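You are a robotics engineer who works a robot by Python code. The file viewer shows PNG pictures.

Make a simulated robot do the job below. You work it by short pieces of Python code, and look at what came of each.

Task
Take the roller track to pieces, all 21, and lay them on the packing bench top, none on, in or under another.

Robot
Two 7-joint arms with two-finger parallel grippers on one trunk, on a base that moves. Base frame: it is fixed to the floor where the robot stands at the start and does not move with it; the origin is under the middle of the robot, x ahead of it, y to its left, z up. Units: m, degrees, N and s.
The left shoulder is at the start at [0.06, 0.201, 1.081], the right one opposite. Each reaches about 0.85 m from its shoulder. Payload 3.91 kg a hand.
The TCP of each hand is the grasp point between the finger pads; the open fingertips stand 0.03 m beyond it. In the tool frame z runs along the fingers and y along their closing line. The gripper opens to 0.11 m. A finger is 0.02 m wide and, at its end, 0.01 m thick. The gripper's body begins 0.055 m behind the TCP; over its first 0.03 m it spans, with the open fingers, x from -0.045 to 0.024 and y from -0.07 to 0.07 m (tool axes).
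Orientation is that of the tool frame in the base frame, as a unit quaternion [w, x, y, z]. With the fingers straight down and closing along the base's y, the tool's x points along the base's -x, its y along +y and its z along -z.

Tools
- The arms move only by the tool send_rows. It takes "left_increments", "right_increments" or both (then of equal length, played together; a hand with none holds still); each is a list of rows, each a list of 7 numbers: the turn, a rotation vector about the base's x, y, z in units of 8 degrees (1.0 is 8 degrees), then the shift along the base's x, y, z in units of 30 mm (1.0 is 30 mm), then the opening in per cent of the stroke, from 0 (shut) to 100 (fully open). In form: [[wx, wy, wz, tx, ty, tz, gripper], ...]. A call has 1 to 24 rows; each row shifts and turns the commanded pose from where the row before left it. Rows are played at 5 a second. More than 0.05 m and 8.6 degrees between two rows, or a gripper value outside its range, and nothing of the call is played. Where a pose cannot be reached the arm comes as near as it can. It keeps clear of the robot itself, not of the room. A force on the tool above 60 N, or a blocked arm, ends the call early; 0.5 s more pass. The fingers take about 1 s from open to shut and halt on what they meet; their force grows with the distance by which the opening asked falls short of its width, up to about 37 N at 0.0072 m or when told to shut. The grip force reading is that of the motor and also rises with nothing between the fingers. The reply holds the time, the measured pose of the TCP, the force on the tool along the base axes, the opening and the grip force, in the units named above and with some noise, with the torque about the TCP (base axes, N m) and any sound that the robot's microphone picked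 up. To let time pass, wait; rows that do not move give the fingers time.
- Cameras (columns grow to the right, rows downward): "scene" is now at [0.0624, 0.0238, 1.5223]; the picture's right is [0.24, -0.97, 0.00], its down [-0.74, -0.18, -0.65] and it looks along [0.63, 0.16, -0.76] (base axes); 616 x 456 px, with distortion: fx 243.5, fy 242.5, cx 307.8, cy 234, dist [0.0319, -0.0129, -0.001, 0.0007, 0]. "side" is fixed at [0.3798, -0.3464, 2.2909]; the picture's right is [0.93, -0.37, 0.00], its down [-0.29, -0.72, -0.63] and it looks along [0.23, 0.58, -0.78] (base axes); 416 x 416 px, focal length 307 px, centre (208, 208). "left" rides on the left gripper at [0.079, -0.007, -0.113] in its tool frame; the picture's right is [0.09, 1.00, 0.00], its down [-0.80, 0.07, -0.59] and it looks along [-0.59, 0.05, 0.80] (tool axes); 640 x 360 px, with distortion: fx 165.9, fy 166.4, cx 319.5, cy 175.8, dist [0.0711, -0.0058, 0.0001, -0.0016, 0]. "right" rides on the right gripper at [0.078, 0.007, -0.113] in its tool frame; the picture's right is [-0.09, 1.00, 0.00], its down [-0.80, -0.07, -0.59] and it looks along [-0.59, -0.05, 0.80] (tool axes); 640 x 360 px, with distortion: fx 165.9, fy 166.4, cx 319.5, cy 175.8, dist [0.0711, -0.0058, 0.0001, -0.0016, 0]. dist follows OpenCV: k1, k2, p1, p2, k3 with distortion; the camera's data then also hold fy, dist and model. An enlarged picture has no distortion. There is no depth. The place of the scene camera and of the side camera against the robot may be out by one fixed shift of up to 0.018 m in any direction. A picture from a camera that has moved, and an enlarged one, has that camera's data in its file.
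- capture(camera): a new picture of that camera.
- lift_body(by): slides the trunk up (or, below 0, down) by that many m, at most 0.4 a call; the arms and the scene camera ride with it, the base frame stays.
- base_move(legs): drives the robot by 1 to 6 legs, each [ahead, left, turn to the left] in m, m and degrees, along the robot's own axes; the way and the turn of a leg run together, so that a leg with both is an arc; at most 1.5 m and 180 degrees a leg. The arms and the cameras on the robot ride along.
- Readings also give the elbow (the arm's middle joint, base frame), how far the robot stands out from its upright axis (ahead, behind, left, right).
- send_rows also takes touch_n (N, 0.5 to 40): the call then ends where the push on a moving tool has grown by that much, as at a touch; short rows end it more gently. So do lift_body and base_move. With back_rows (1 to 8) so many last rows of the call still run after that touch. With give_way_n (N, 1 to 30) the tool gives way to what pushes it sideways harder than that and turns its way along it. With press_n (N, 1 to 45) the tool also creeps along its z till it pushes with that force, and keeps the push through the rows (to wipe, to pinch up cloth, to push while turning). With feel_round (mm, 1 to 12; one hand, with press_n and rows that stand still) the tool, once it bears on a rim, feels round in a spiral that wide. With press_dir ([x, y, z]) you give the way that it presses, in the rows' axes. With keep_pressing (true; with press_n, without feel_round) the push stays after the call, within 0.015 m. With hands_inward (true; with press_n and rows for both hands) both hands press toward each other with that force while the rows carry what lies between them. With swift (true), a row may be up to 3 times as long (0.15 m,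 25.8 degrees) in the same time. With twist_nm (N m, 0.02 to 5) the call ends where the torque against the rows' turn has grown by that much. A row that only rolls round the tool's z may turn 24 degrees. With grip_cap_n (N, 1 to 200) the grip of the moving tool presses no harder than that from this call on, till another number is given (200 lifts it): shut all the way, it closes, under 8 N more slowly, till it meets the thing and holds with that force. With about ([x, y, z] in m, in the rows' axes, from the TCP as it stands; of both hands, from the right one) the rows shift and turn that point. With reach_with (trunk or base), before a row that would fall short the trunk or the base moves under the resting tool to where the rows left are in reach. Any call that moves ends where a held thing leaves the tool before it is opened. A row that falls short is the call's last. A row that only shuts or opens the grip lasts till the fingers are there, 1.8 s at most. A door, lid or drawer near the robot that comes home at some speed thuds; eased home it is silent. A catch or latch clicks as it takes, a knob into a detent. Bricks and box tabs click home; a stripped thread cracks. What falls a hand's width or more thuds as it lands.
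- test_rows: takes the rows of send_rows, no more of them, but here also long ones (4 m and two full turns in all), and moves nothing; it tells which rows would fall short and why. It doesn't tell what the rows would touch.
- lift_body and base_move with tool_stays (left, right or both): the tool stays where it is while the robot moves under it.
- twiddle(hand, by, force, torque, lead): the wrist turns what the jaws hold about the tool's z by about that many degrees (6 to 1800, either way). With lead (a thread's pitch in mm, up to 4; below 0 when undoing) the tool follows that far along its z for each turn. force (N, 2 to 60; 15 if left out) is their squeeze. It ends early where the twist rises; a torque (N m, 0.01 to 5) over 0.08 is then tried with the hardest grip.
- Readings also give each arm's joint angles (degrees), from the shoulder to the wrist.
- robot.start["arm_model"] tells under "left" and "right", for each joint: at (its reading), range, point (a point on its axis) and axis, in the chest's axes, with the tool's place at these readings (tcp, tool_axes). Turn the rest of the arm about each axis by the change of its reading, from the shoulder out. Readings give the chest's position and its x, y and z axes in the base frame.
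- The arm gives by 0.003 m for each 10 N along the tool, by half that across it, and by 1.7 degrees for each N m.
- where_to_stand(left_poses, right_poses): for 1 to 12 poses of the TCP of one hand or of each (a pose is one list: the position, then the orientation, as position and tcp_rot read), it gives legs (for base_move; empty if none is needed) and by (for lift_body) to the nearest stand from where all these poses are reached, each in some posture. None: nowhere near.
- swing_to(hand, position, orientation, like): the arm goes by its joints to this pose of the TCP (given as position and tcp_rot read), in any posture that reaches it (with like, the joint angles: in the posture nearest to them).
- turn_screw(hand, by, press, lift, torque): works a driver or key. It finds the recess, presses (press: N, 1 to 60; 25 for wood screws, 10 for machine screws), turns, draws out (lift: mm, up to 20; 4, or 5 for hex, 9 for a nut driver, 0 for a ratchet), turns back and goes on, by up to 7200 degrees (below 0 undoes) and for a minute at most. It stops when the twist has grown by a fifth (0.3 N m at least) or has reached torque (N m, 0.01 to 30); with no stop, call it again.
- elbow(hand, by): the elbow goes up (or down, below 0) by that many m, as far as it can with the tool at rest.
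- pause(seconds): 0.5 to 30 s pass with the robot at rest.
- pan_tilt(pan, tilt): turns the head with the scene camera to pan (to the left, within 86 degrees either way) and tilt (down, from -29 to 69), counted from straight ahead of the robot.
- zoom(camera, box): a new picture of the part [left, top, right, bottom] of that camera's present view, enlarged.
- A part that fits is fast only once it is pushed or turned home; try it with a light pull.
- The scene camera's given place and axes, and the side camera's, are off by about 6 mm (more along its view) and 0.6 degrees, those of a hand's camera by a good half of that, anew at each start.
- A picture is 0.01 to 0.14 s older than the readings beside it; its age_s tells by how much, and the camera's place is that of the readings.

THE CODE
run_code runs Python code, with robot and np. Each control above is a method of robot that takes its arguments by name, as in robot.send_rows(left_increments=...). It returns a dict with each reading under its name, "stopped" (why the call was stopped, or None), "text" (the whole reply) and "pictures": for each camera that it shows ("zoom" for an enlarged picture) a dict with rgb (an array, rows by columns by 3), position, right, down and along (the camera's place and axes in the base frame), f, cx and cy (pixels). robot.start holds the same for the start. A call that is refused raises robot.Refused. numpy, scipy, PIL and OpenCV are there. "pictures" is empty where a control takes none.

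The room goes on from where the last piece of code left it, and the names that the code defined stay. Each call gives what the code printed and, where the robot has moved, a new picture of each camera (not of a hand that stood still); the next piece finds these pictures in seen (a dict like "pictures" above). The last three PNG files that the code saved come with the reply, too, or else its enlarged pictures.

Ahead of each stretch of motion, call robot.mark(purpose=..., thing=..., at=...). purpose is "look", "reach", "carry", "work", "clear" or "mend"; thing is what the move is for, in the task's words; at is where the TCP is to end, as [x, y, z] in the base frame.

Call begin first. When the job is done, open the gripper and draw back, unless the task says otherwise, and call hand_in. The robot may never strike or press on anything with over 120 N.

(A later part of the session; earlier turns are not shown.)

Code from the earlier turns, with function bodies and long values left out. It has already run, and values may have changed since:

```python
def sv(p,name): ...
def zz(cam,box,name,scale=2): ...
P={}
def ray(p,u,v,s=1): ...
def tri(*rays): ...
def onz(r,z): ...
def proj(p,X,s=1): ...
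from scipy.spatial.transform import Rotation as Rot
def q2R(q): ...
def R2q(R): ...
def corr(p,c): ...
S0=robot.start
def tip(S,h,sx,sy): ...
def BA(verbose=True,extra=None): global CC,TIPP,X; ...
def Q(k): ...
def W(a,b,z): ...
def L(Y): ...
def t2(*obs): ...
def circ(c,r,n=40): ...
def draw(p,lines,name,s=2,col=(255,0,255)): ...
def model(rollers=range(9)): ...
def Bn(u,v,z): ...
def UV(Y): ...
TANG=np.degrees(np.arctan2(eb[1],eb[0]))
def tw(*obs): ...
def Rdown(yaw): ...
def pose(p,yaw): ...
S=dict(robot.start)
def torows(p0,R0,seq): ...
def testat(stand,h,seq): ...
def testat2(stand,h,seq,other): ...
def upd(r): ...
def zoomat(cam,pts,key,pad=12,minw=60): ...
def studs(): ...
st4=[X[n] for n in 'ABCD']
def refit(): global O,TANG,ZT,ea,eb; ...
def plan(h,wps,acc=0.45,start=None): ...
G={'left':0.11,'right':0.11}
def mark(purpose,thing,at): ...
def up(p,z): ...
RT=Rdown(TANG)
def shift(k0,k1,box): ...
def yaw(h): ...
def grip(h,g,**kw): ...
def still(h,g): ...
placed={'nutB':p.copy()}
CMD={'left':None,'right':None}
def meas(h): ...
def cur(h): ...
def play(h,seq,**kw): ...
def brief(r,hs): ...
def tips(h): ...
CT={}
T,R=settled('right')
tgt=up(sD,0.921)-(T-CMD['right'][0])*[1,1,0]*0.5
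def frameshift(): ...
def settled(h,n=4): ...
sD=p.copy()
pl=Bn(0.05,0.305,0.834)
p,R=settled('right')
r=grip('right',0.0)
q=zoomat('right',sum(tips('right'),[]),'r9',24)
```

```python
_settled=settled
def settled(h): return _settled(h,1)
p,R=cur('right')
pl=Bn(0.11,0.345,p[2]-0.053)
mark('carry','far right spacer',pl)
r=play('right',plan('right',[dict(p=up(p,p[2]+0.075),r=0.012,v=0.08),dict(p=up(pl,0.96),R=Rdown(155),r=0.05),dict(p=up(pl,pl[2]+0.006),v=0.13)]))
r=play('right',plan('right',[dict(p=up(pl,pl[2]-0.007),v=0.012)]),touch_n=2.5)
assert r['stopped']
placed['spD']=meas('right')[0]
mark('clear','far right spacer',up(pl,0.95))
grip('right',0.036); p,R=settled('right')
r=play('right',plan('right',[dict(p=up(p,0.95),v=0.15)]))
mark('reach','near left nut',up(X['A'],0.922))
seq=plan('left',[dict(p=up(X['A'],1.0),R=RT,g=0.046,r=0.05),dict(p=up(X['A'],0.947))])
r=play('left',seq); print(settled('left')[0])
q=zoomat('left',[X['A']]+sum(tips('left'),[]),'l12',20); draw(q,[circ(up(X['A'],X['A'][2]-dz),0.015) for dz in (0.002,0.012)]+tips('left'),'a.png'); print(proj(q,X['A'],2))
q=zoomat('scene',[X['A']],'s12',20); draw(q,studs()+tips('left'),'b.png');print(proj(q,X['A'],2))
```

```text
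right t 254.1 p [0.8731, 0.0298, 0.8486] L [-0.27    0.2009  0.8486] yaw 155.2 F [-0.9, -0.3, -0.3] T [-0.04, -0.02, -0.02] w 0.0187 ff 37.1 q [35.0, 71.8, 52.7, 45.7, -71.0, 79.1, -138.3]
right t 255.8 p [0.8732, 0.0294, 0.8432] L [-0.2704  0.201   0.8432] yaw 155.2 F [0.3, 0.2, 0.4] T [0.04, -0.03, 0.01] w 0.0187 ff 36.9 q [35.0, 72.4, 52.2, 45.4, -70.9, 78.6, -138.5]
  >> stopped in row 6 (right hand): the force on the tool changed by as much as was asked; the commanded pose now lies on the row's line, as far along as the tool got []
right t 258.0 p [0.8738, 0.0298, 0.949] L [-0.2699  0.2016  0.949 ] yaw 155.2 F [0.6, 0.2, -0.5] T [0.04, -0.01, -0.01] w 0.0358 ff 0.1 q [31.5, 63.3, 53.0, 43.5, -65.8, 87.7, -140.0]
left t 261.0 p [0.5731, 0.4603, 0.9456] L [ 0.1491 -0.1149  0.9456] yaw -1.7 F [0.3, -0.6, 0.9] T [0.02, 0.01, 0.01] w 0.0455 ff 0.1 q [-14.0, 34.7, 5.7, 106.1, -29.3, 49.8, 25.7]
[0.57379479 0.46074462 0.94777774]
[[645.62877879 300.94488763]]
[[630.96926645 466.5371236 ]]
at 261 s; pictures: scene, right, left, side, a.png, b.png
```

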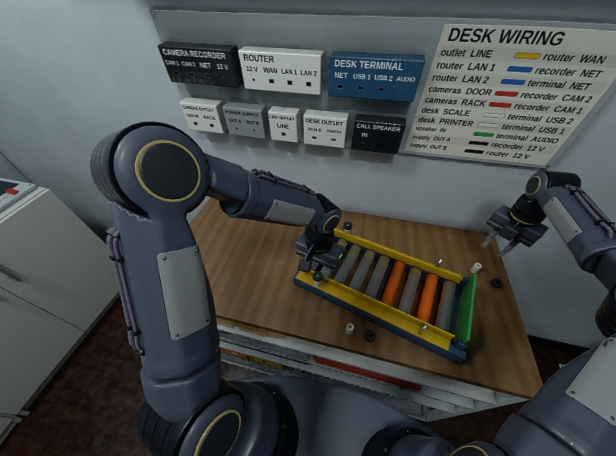

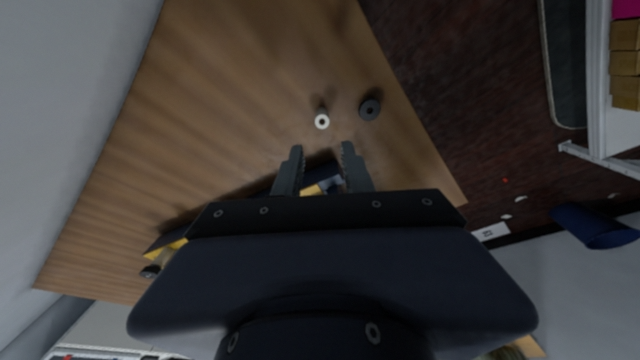

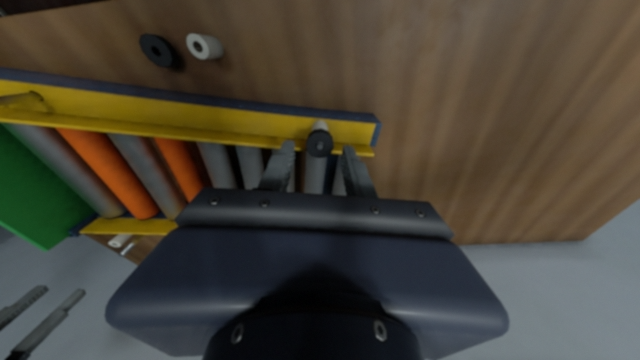

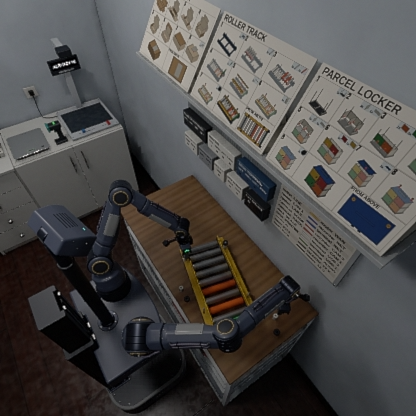

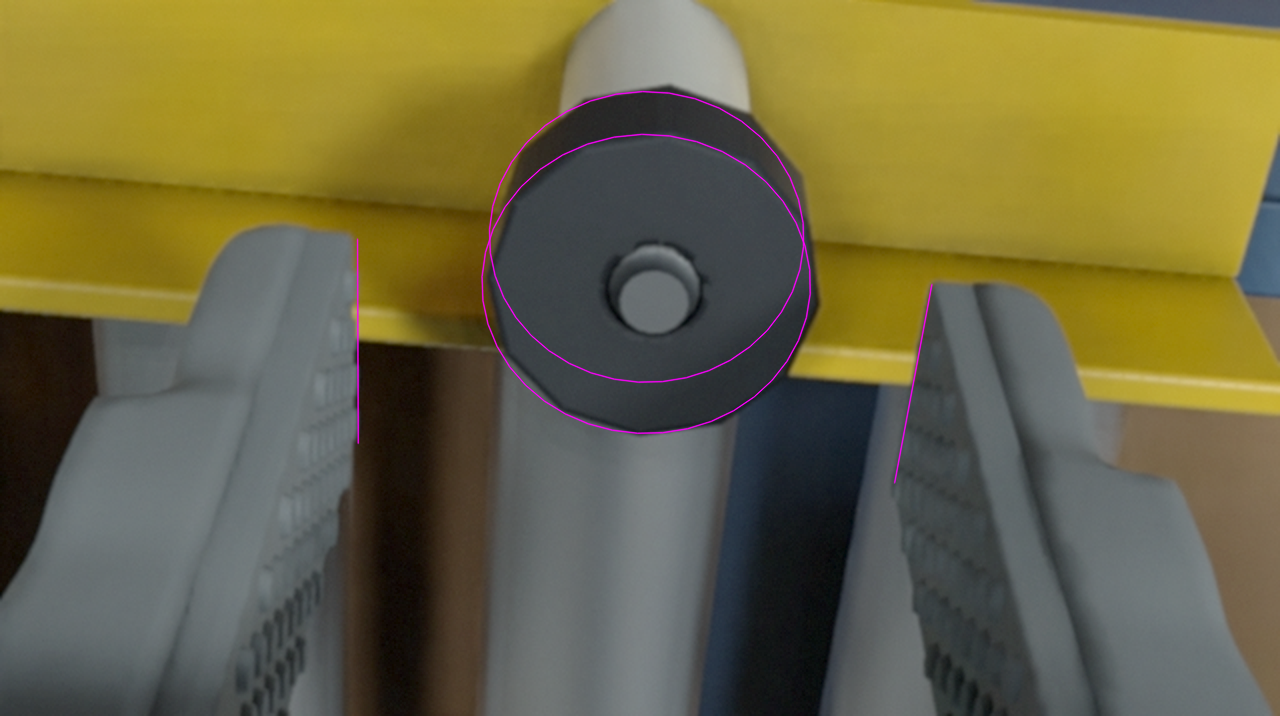

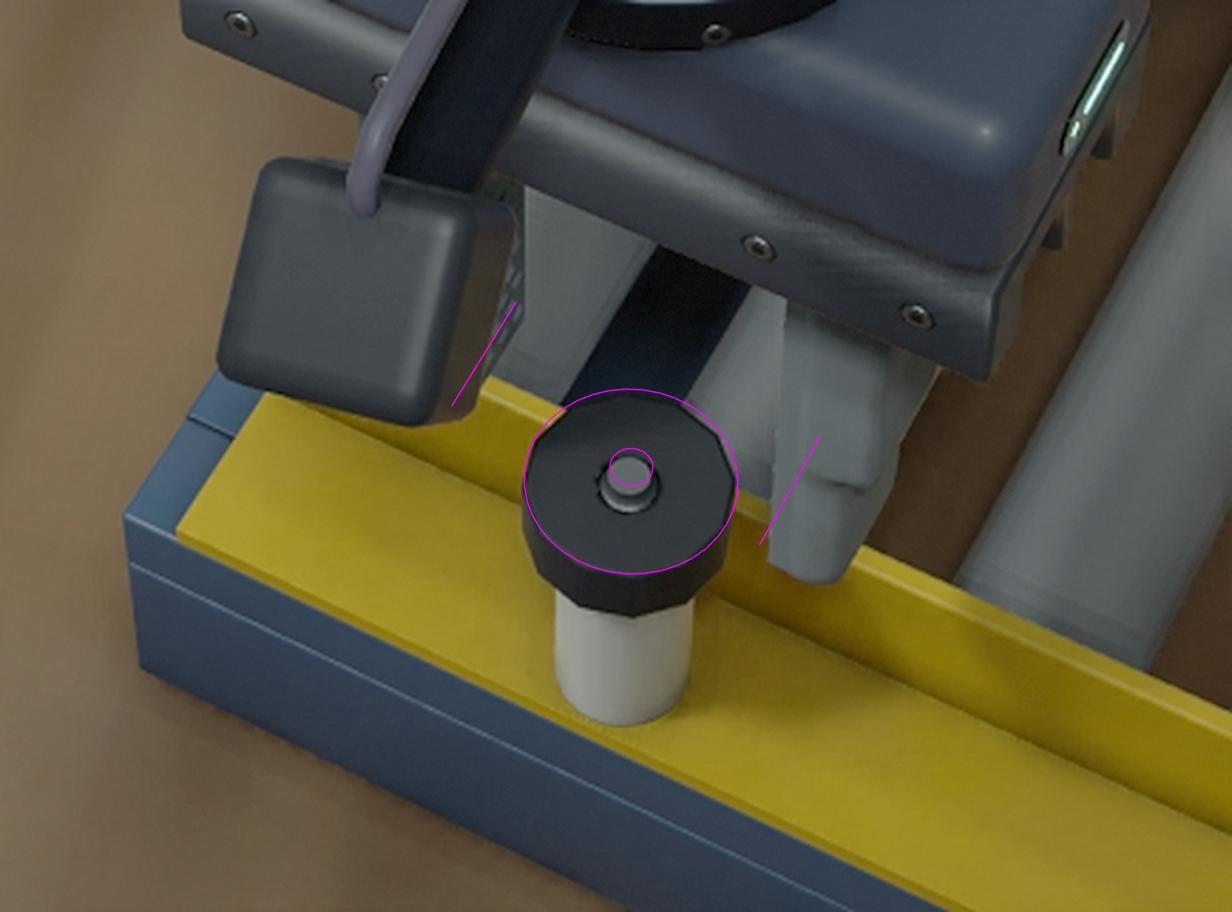

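```python
Ys,e1=tw(('l12',653,301,2),('s12',630,474,2)); Yt,e2=tw(('l12',355,232,2),('s12',770,564,2))
print(Ys,e1,Yt,e2,tips('left')[1][0]); sA=Ys-Yt+tips('left')[1][0]; print(sA,X['A'])
sA=(sA+onz(ray(Q('l12'),653,301,2),X['A'][2]))/2; print(sA)
T=meas('left')[0]
r=play('left',plan('left',[dict(p=up(sA,sA[2]+0.0165)-(T-CMD['left'][0])*0.7,R=RT,v=0.06)])); print(settled('left')[0])
mark('work','near left nut',up(sA,0.934))
def undo(h):
    for i in range(3):
        r=upd(robot.twiddle(hand=h,by=-1800,lead=-1.25)); CMD[h]=None; brief(r,[h])
        if r['stopped']: break
    print(settled(h)[0]); q=zoomat(h,sum(tips(h),[]),h[0]+'11',24); draw(q,tips(h),'a.png'); frameshift(); return r
r=undo('left')
```

```text
[0.5771 0.4623 0.8981] [0.0004, 0.0004] [0.5661 0.4363 0.91  ] [0.0004, 0.0004] [0.5635258  0.43735828 0.91754482]
[0.5745258  0.46335828 0.90564482] [0.57471984 0.46137804 0.90374148]
[0.5746129  0.46267914 0.90467241]
left t 262.0 p [0.5722, 0.461, 0.9201] L [ 0.1497 -0.1158  0.9201] yaw -1.8 F [0.3, 0.2, -0.5] T [0.0, -0.04, 0.02] w 0.0455 ff 0.1 q [-13.5, 37.9, 4.3, 107.0, -30.9, 45.7, 26.6]
[0.57430268 0.46273751 0.91959643]
left t 324.6 p [0.5729, 0.4614, 0.9233] L [ 0.1502 -0.1152  0.9233] yaw -161.2 F [0.2, 0.1, 0.3] T [0.01, -0.01, 0.01] w 0.0452 ff 0.0 q [-61.2, 58.1, -63.6, 107.3, 40.6, 49.8, 168.4]
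  >> None ['left_mean force: [0.36, 0.28, -0.38]', 'right_mean force: [-0.14, -0.09, 0.08]', 'fingers rolled: -920.0', 'strokes: 6']
left t 367.9 p [0.573, 0.4609, 0.9326] L [ 0.1497 -0.115   0.9326] yaw -160.6 F [0.4, 1.6, -0.3] T [0.04, -0.03, -0.02] w 0.029 ff 12.9 q [-65.3, 63.5, -71.3, 107.6, 48.5, 54.9, 163.4]
  >> it has come off its thread and is still held ['fingers rolled: -540.0', 'strokes: 4']
[0.57250165 0.45999383 0.93202554]
shift px ((-0.31362173068562527, -5.759243792501181), 0.17548401959737142) ((-0.05067413328617221, 0.025943298282790295), 0.9907962453365325) ((0.21093160365893482, 39.689599264845754), 0.2538373237848282)
at 368 s; pictures: scene, left, side, a.png
```

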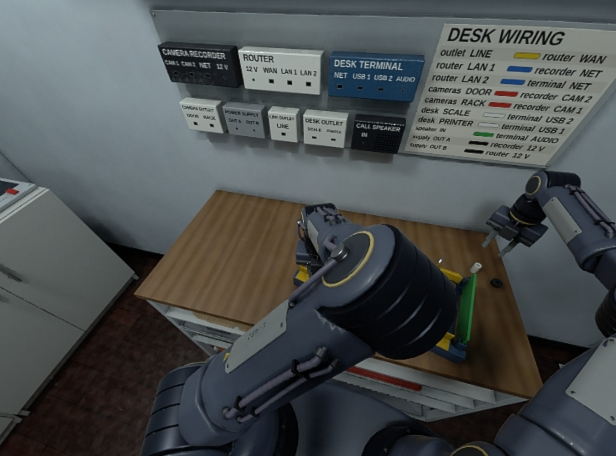

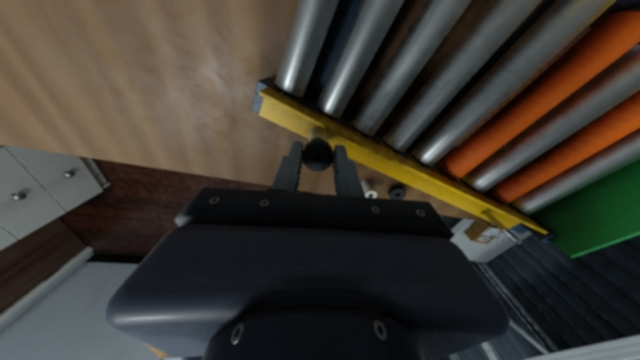

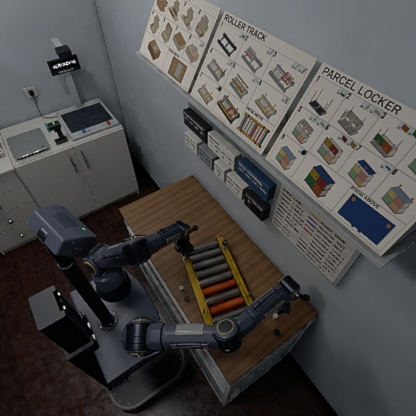

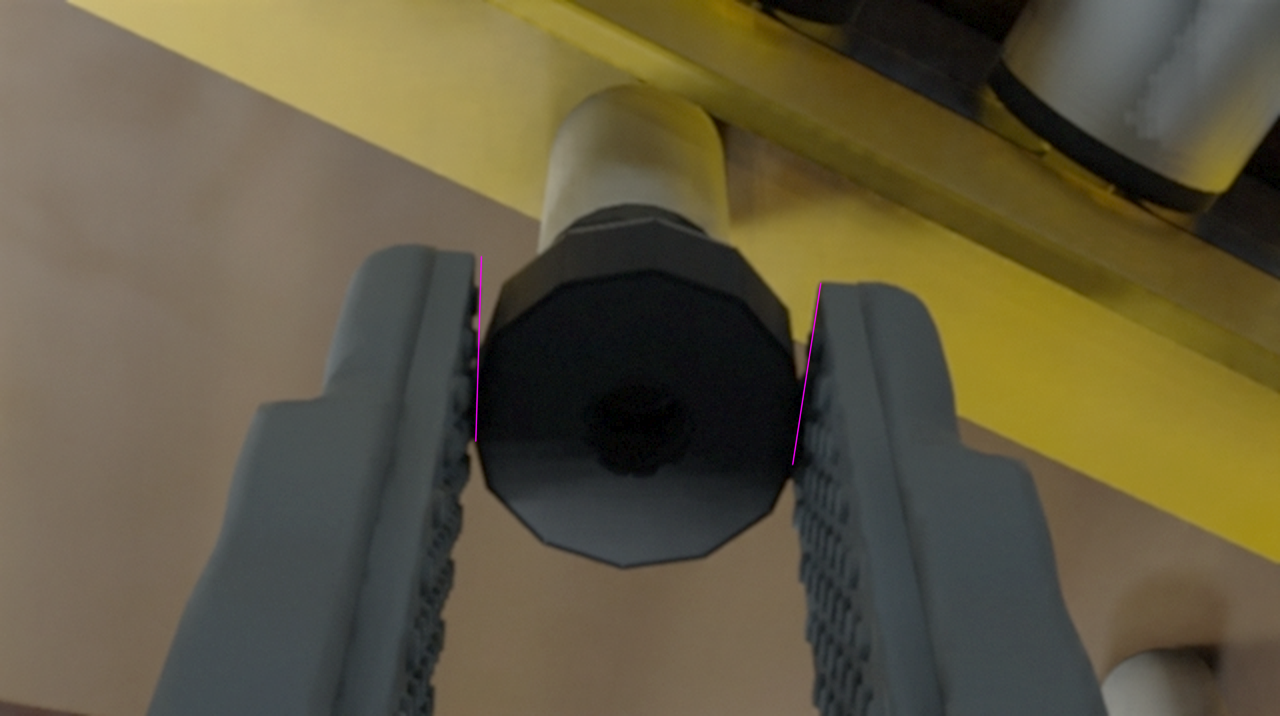

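```python
p,R=settled('left'); G['left']=0; sA=(p+sA)/2
pl=Bn(0.66,0.05,0.834)
mark('carry','near left nut',pl)
seq=plan('left',[dict(p=up(p,0.962),r=0.012,v=0.08),dict(p=up(pl,0.955),R=Rdown(135),r=0.05),dict(p=up(pl,0.865),R=Rdown(102),r=0.01),dict(p=up(pl,0.84),v=0.1)])
print(len(seq),robot.test_rows(left_increments=torows(*cur('left'),seq)[:24])['text'])
r=play('left',seq)
r=play('left',plan('left',[dict(p=up(pl,0.825),v=0.012)]),touch_n=2.5)
assert r['stopped']
placed['nutA']=meas('left')[0]
mark('clear','near left nut',up(pl,0.90))
grip('left',0.04); p,R=settled('left')
mark('reach','near left spacer',up(sA,0.898))
r=play('left',plan('left',[dict(p=up(p,0.86),r=0.01),dict(p=up(p,0.96),R=Rdown(65),r=0.04),dict(p=up(sA,0.965),R=RT,r=0.02),dict(p=up(sA,0.898),v=0.08)]))
r=grip('left',0.0); brief(r,['left'])
settled('left'); q=zoomat('left',sum(tips('left'),[]),'l9',24); draw(q,[],'a.png')
```

```text
18 every row is in reach
left t 372.0 p [0.469, 0.509, 0.8395] L [ 0.1939 -0.2208  0.8395] yaw 101.8 F [0.2, -0.3, 0.4] T [0.03, -0.03, 0.01] w 0.029 ff 34.8 q [-36.3, 46.4, -37.8, 128.4, 25.0, 16.3, 72.5]
left t 373.4 p [0.4706, 0.5084, 0.8346] L [ 0.1933 -0.2191  0.8346] yaw 101.8 F [0.8, 0.2, 1.6] T [-0.04, 0.0, -0.02] w 0.029 ff 35.4 q [-35.4, 47.3, -36.9, 128.2, 25.5, 15.2, 72.3]
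  >> stopped in row 5 (left hand): the force on the tool changed by as much as was asked; the commanded pose now lies on the row's line, as far along as the tool got []
left t 378.7 p [0.5742, 0.4619, 0.8972] L [ 0.1507 -0.1139  0.8972] yaw -2.4 F [0.8, -0.4, -0.4] T [0.02, -0.03, 0.03] w 0.0397 ff 0.1 q [-33.5, 43.3, -23.3, 107.2, -5.6, 37.6, 5.2]
left t 379.5 p [0.5738, 0.4606, 0.8979] L [ 0.1494 -0.1142  0.8979] yaw -2.4 F [0.4, -0.7, 0.2] T [-0.02, 0.01, -0.02] w 0.0191 ff 36.1 q [-33.5, 43.4, -23.3, 107.0, -5.6, 37.8, 5.2]
  >> None ['left_mean force: [0.18, -0.07, -0.01]', 'right_mean force: [0.08, -0.18, -0.1]']
at 380 s; pictures: scene, left, side, a.png
```

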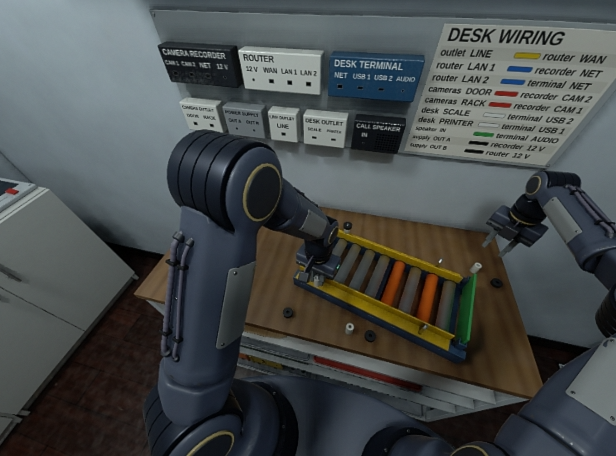

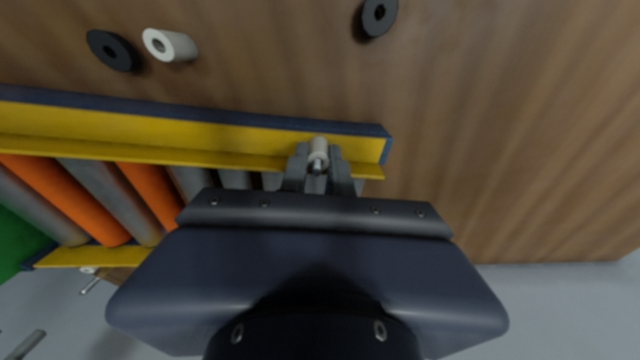

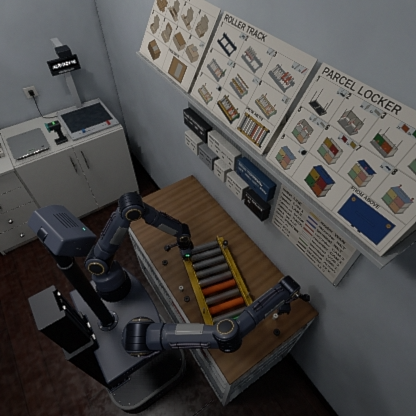

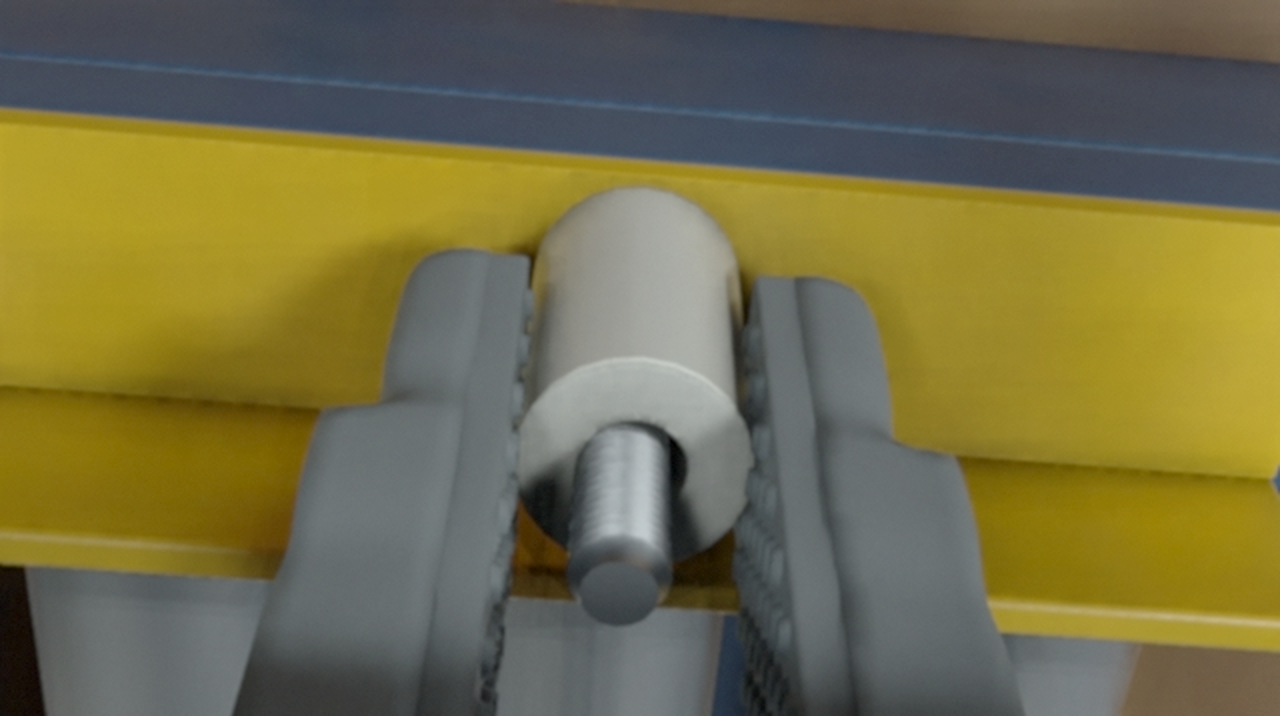

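```python
p,R=cur('left')
pl=Bn(0.595,0.047,p[2]-0.053)
mark('carry','near left spacer',pl)
r=play('left',plan('left',[dict(p=up(p,p[2]+0.075),r=0.012,v=0.08),dict(p=up(pl,0.96),R=RT,r=0.045),dict(p=up(pl,pl[2]+0.006),v=0.13)]))
r=play('left',plan('left',[dict(p=up(pl,pl[2]-0.007),v=0.012)]),touch_n=2.5)
assert r['stopped']
placed['spA']=meas('left')[0]
mark('clear','near left spacer',up(pl,0.92))
grip('left',0.036); p,R=settled('left')
mark('reach','far left nut',up(X['C'],0.922))
r=play('left',plan('left',[dict(p=up(p,0.97),r=0.05),dict(p=up(X['C'],0.975),g=0.046,R=RT,r=0.025),dict(p=up(X['C'],0.947),v=0.1)])); print(settled('left')[0])
q=zoomat('left',[X['C']]+sum(tips('left'),[]),'l13',20); draw(q,[circ(up(X['C'],X['C'][2]-dz),0.015) for dz in (0.002,0.012)]+tips('left'),'a.png'); print(proj(q,X['C'],2))
q=zoomat('scene',[X['C']],'s13',20); draw(q,studs()+tips('left'),'b.png');print(proj(q,X['C'],2))
```

```text
left t 382.3 p [0.4816, 0.4427, 0.8491] L [ 0.1281 -0.2057  0.8491] yaw -2.4 F [0.6, -0.4, 0.1] T [0.02, -0.01, 0.01] w 0.0191 ff 36.8 q [-38.0, 44.7, -23.8, 126.0, -6.8, 19.1, 11.4]
left t 383.9 p [0.48, 0.4426, 0.8437] L [ 0.1279 -0.2073  0.8437] yaw -2.4 F [0.8, 0.4, 2.5] T [0.03, -0.02, -0.01] w 0.0191 ff 36.9 q [-37.5, 46.0, -23.5, 125.9, -6.7, 17.8, 11.4]
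  >> stopped in row 5 (left hand): the force on the tool changed by as much as was asked; the commanded pose now lies on the row's line, as far along as the tool got []
left t 388.0 p [0.8019, 0.4518, 0.9468] L [0.1491 0.114  0.9468] yaw -2.3 F [-0.2, 0.1, -0.3] T [0.01, -0.01, 0.02] w 0.0459 ff 0.1 q [-22.3, 71.4, -18.7, 37.0, -1.3, 77.8, 0.8]
[0.80079615 0.45226199 0.94684218]
[[654.99251216 302.00426558]]
[[634.17659094 463.07547565]]
at 388 s; pictures: scene, left, side, a.png, b.png
```

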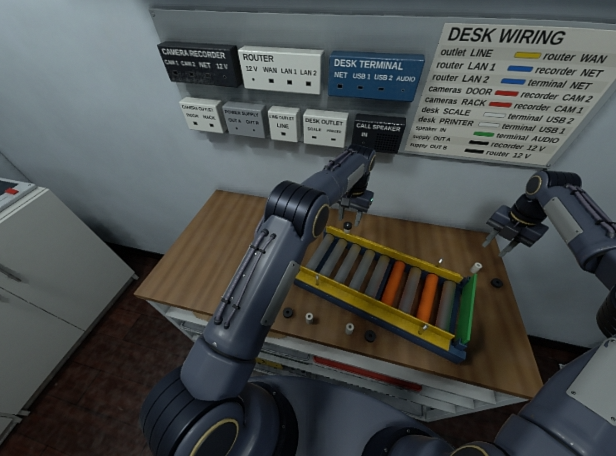

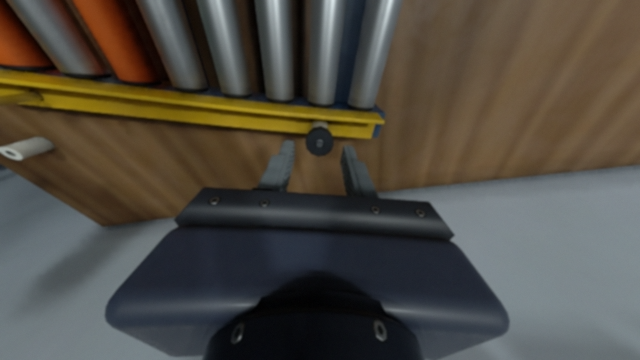

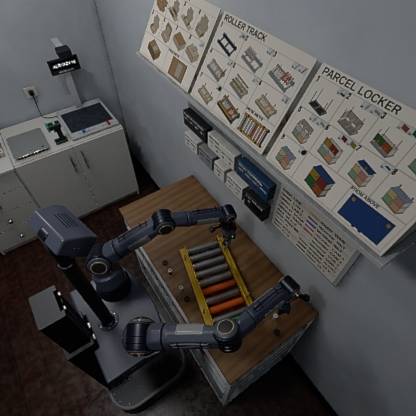

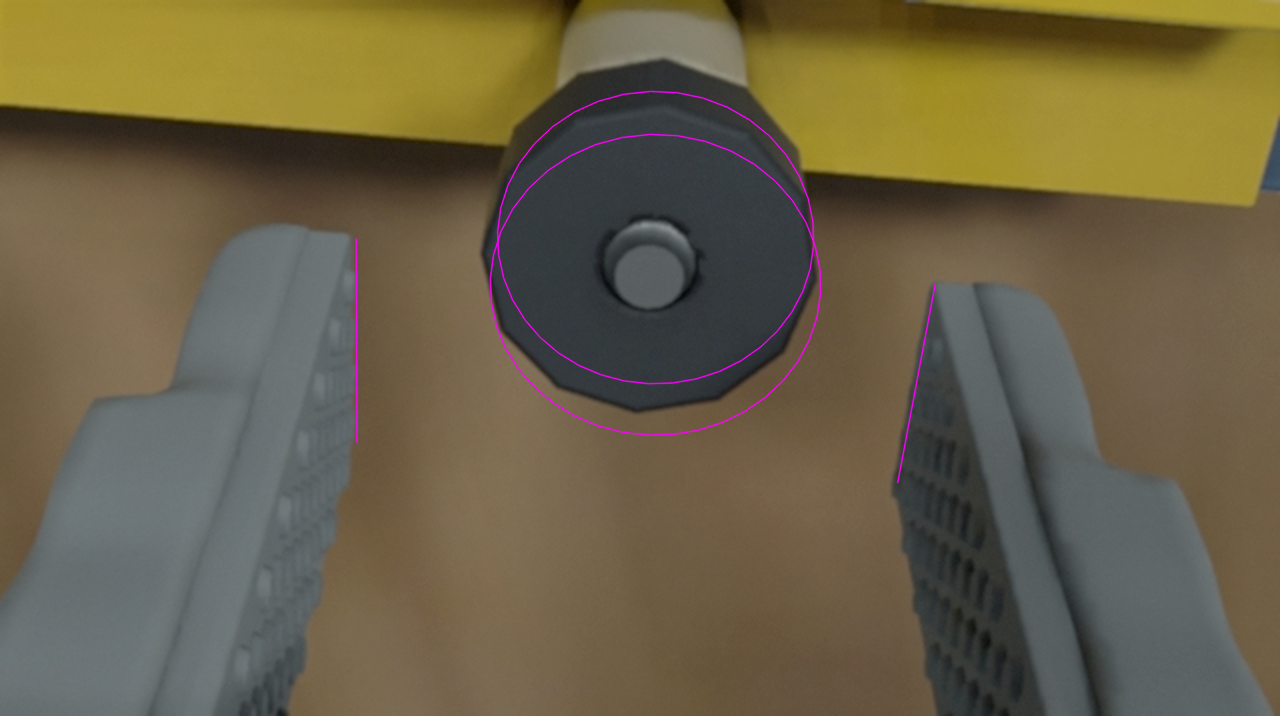

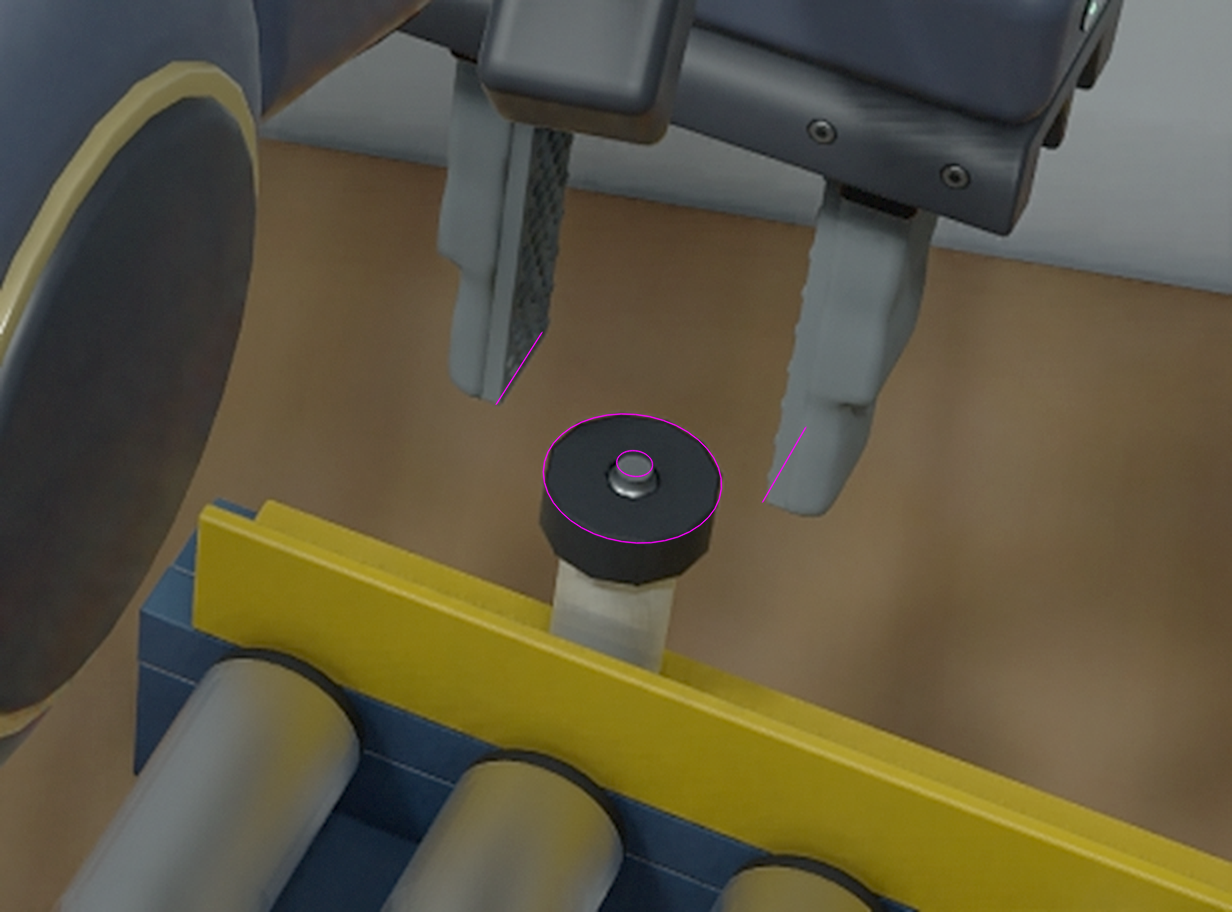

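```python
sC=onz(ray(Q('l13'),649,277,2),X['C'][2]); print(sC,L(sC))
T=meas('left')[0]
r=play('left',plan('left',[dict(p=up(sC,0.9215)-(T-CMD['left'][0])*0.7,R=RT,v=0.06)])); print(settled('left')[0])
mark('work','far left nut',up(sC,0.933))
r=undo('left')
```

```text
[0.7988 0.453  0.9038] [0.1502 0.1109 0.9038]
left t 389.1 p [0.8007, 0.454, 0.9223] L [0.1512 0.1128 0.9223] yaw -2.3 F [-0.7, -0.5, -0.3] T [-0.02, -0.03, 0.02] w 0.0459 ff 0.0 q [-21.7, 72.5, -18.6, 39.4, -1.4, 74.1, 0.7]
[0.80002692 0.4533324  0.92126971]
left t 452.6 p [0.7986, 0.4528, 0.9247] L [0.15   0.1107 0.9247] yaw 157.7 F [0.2, -0.2, -0.6] T [-0.01, 0.0, 0.03] w 0.0453 ff 0.1 q [-26.6, 74.6, -34.6, 39.1, 14.0, 75.6, 155.6]
  >> None ['left_mean force: [0.09, -0.41, -0.33]', 'right_mean force: [-0.01, 0.0, -0.16]', 'fingers rolled: -880.0', 'strokes: 6']
left t 531.0 p [0.7974, 0.4528, 0.9329] L [0.1499 0.1095 0.9329] yaw 26.2 F [-0.2, 0.5, -0.3] T [-0.01, 0.01, 0.02] w 0.0291 ff 12.7 q [-20.1, 71.5, -11.8, 38.1, -8.8, 76.7, 31.9]
  >> it has come off its thread and is still held ['fingers rolled: -828.0', 'strokes: 7']
[0.79851486 0.45327711 0.93277163]
shift px ((0.2523029442258249, 0.22871720486708114), 0.34758978525797524) ((0.29819179597076584, 0.40795682939382516), 0.19754205014970566) ((-3.1047413187832973, 29.919707614335113), 0.027941162586212157)
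at 531 s; pictures: scene, left, side, a.png
```

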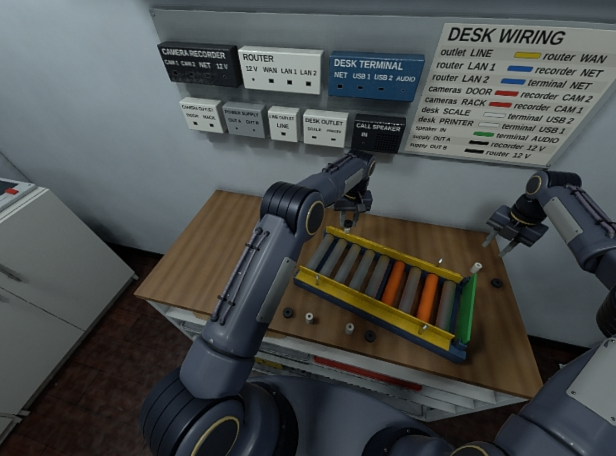

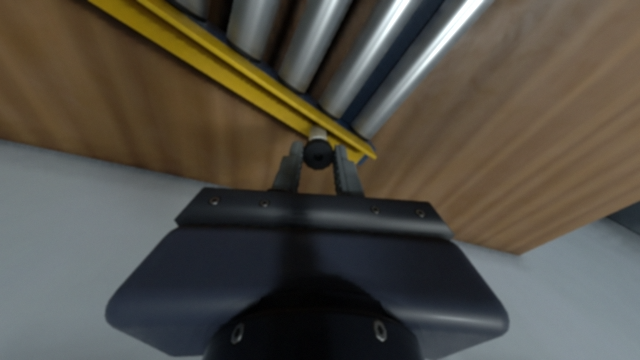

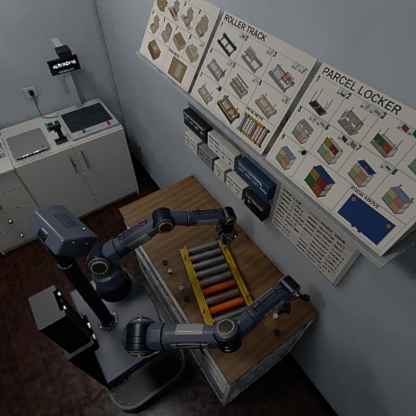

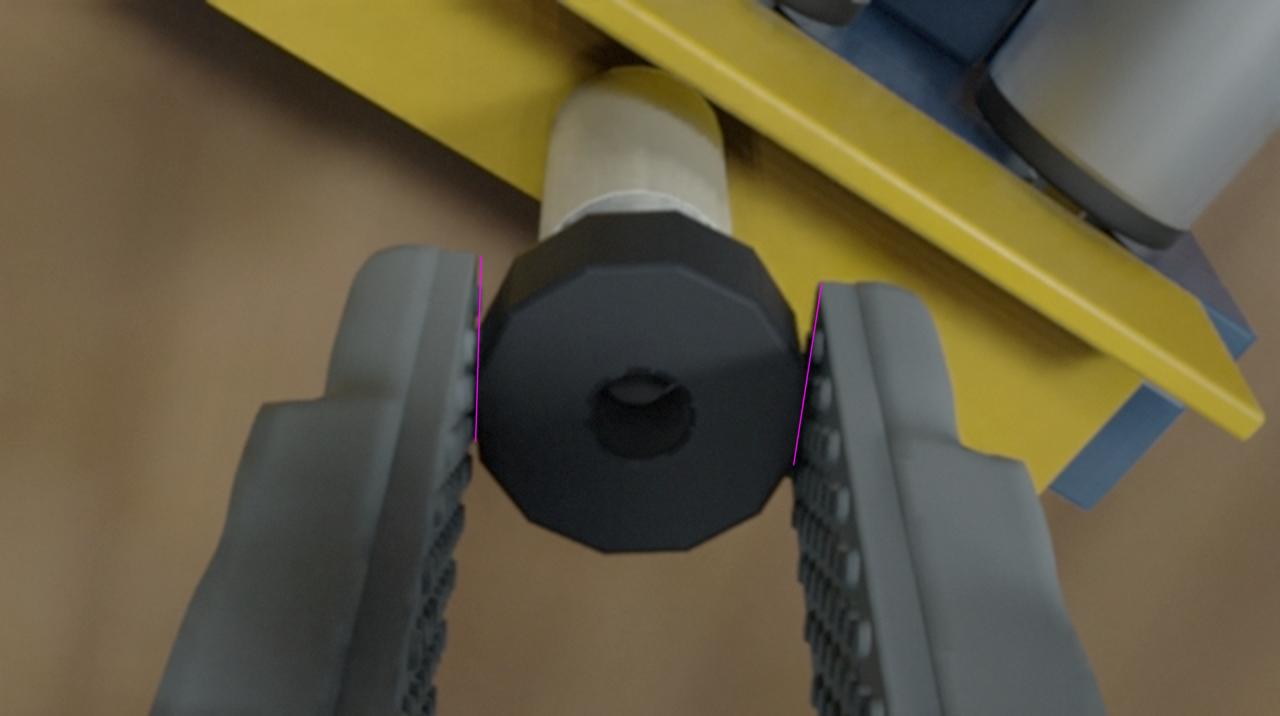

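```python
p,R=settled('left'); G['left']=0; sC=p.copy()
pl=Bn(0.682,0.32,0.834); print(L(pl))
mark('carry','far left nut',pl)
r=play('left',plan('left',[dict(p=up(p,0.962),r=0.012,v=0.08),dict(p=up(pl,0.96),R=Rdown(3),r=0.035),dict(p=up(pl,0.84),R=RT,v=0.13)]))
r=play('left',plan('left',[dict(p=up(pl,0.825),v=0.012)]),touch_n=2.5)
assert r['stopped']
placed['nutC']=meas('left')[0]
mark('clear','far left nut',up(pl,0.90))
grip('left',0.04); p,R=settled('left')
mark('reach','far left spacer',up(sC,0.898))
r=play('left',plan('left',[dict(p=up(p,0.96),r=0.04),dict(p=up(sC,0.962),R=RT,r=0.02),dict(p=up(sC,0.898),v=0.08)]))
r=grip('left',0.0); brief(r,['left'])
settled('left'); q=zoomat('left',sum(tips('left'),[]),'l9',24); draw(q,[],'a.png')
```

```text
[0.2804 0.0368 0.834 ]
left t 533.7 p [0.7284, 0.5842, 0.8383] L [0.2787 0.0357 0.8383] yaw -1.7 F [0.3, -0.5, 0.4] T [0.01, 0.01, 0.0] w 0.0285 ff 35.4 q [-5.0, 62.9, -8.7, 64.7, -15.6, 53.8, -4.0]
left t 535.2 p [0.7311, 0.5864, 0.8344] L [0.281  0.0383 0.8344] yaw -1.7 F [0.3, 0.0, 0.3] T [0.03, 0.04, -0.01] w 0.0285 ff 35.4 q [-4.6, 63.5, -8.6, 64.1, -15.5, 53.6, -4.3]
  >> stopped in row 5 (left hand): the force on the tool changed by as much as was asked; the commanded pose now lies on the row's line, as far along as the tool got []
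left t 538.9 p [0.7962, 0.4517, 0.8988] L [0.1488 0.1084 0.8988] yaw -2.4 F [-0.9, 0.4, 0.1] T [-0.03, 0.02, -0.01] w 0.0406 ff 0.0 q [-17.6, 72.2, -6.7, 42.3, -13.4, 71.0, 5.4]
left t 539.8 p [0.7964, 0.4519, 0.8991] L [0.149  0.1085 0.8991] yaw -2.4 F [0.8, 1.8, 0.1] T [0.0, -0.03, 0.01] w 0.0189 ff 36.5 q [-17.6, 72.3, -6.8, 42.1, -13.4, 71.2, 5.4]
  >> None ['left_mean force: [0.18, 0.13, 0.23]', 'right_mean force: [0.03, -0.1, -0.17]']
at 540 s; pictures: scene, left, side, a.png
```

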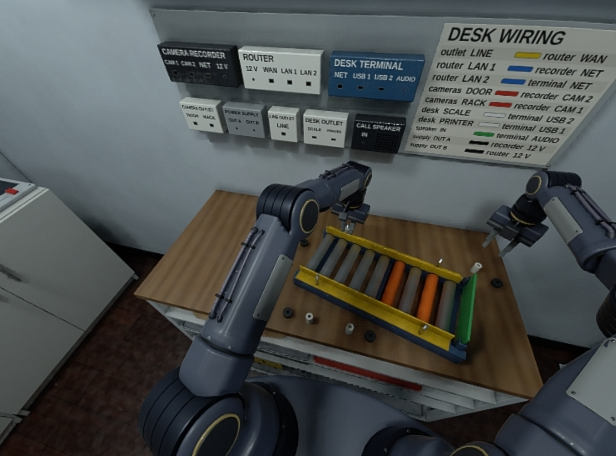

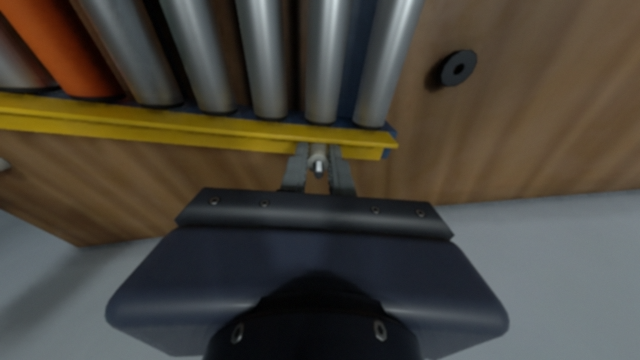

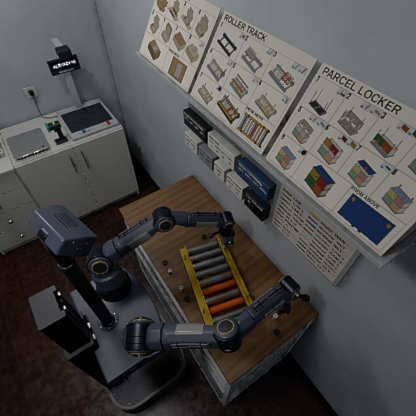

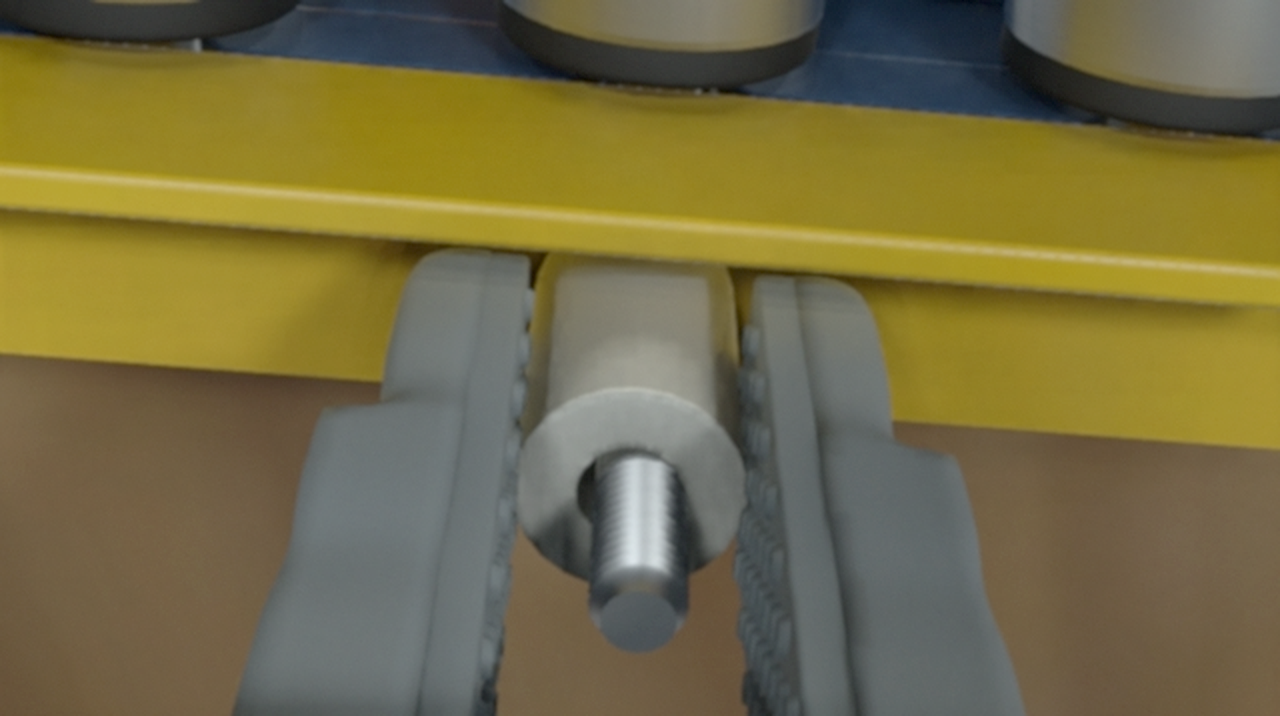

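```python
p,R=cur('left')
pl=W(0.281,0.098,p[2]-0.053); print(UV(pl))
mark('carry','far left spacer',pl)
r=play('left',plan('left',[dict(p=up(p,p[2]+0.073),r=0.012,v=0.08),dict(p=up(pl,0.965),R=RT,r=0.045),dict(p=up(pl,pl[2]+0.006),v=0.13)]))
r=play('left',plan('left',[dict(p=up(pl,pl[2]-0.007),v=0.012)]),touch_n=2.5)
assert r['stopped']
placed['spC']=meas('left')[0]
mark('clear','far left spacer',up(pl,0.92))
grip('left',0.032); p,R=settled('left')
gN=W(0,-0.0948,0.892)
mark('reach','near rail',gN)
seq=plan('left',[dict(p=up(p,0.97),r=0.05),dict(p=up(gN,0.975),R=Rdown(TANG+90),r=0.035),dict(p=up(gN,0.925),v=0.1)])
print(len(seq),robot.test_rows(left_increments=torows(*cur('left'),seq)[:24])['text'])
r=play('left',seq); print(settled('left')[0])
def railm(sg): return [[W(a,sg*b,0.8795) for a in np.linspace(-0.22,0.22,30)] for b in (0.093,0.0965)]
q=zoomat('left',[up(gN,0.87)]+sum(tips('left'),[]),'l14',45); draw(q,railm(-1)+tips('left'),'a.png')
q=zoomat('scene',st4,'s14',20); draw(q,railm(-1)+railm(1)+tips('left'),'b.png')
```

```text
[0.6674 0.3794 0.845 ]
left t 542.9 p [0.7893, 0.582, 0.852] L [0.2787 0.0966 0.852 ] yaw -2.4 F [-0.3, -0.1, -1.0] T [0.0, 0.03, -0.01] w 0.0189 ff 36.5 q [-4.6, 72.5, -7.4, 42.0, -13.9, 66.8, -6.9]
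left t 544.4 p [0.79, 0.5822, 0.8452] L [0.279  0.0973 0.8452] yaw -2.4 F [-0.3, 1.0, 0.7] T [0.0, -0.01, -0.03] w 0.0189 ff 37.1 q [-4.4, 73.3, -7.4, 41.3, -13.9, 66.6, -7.0]
  >> stopped in row 5 (left hand): the force on the tool changed by as much as was asked; the commanded pose now lies on the row's line, as far along as the tool got []
19 every row is in reach
left t 550.0 p [0.5861, 0.3096, 0.9263] L [-0.001  -0.0963  0.9263] yaw 87.6 F [0.4, 0.3, -0.4] T [0.01, 0.01, -0.03] w 0.0317 ff 0.0 q [-54.3, 52.1, -25.7, 96.2, 5.1, 46.5, 106.8]
[0.58643138 0.31109762 0.9252402 ]
at 550 s; pictures: scene, left, side, a.png, b.png
```

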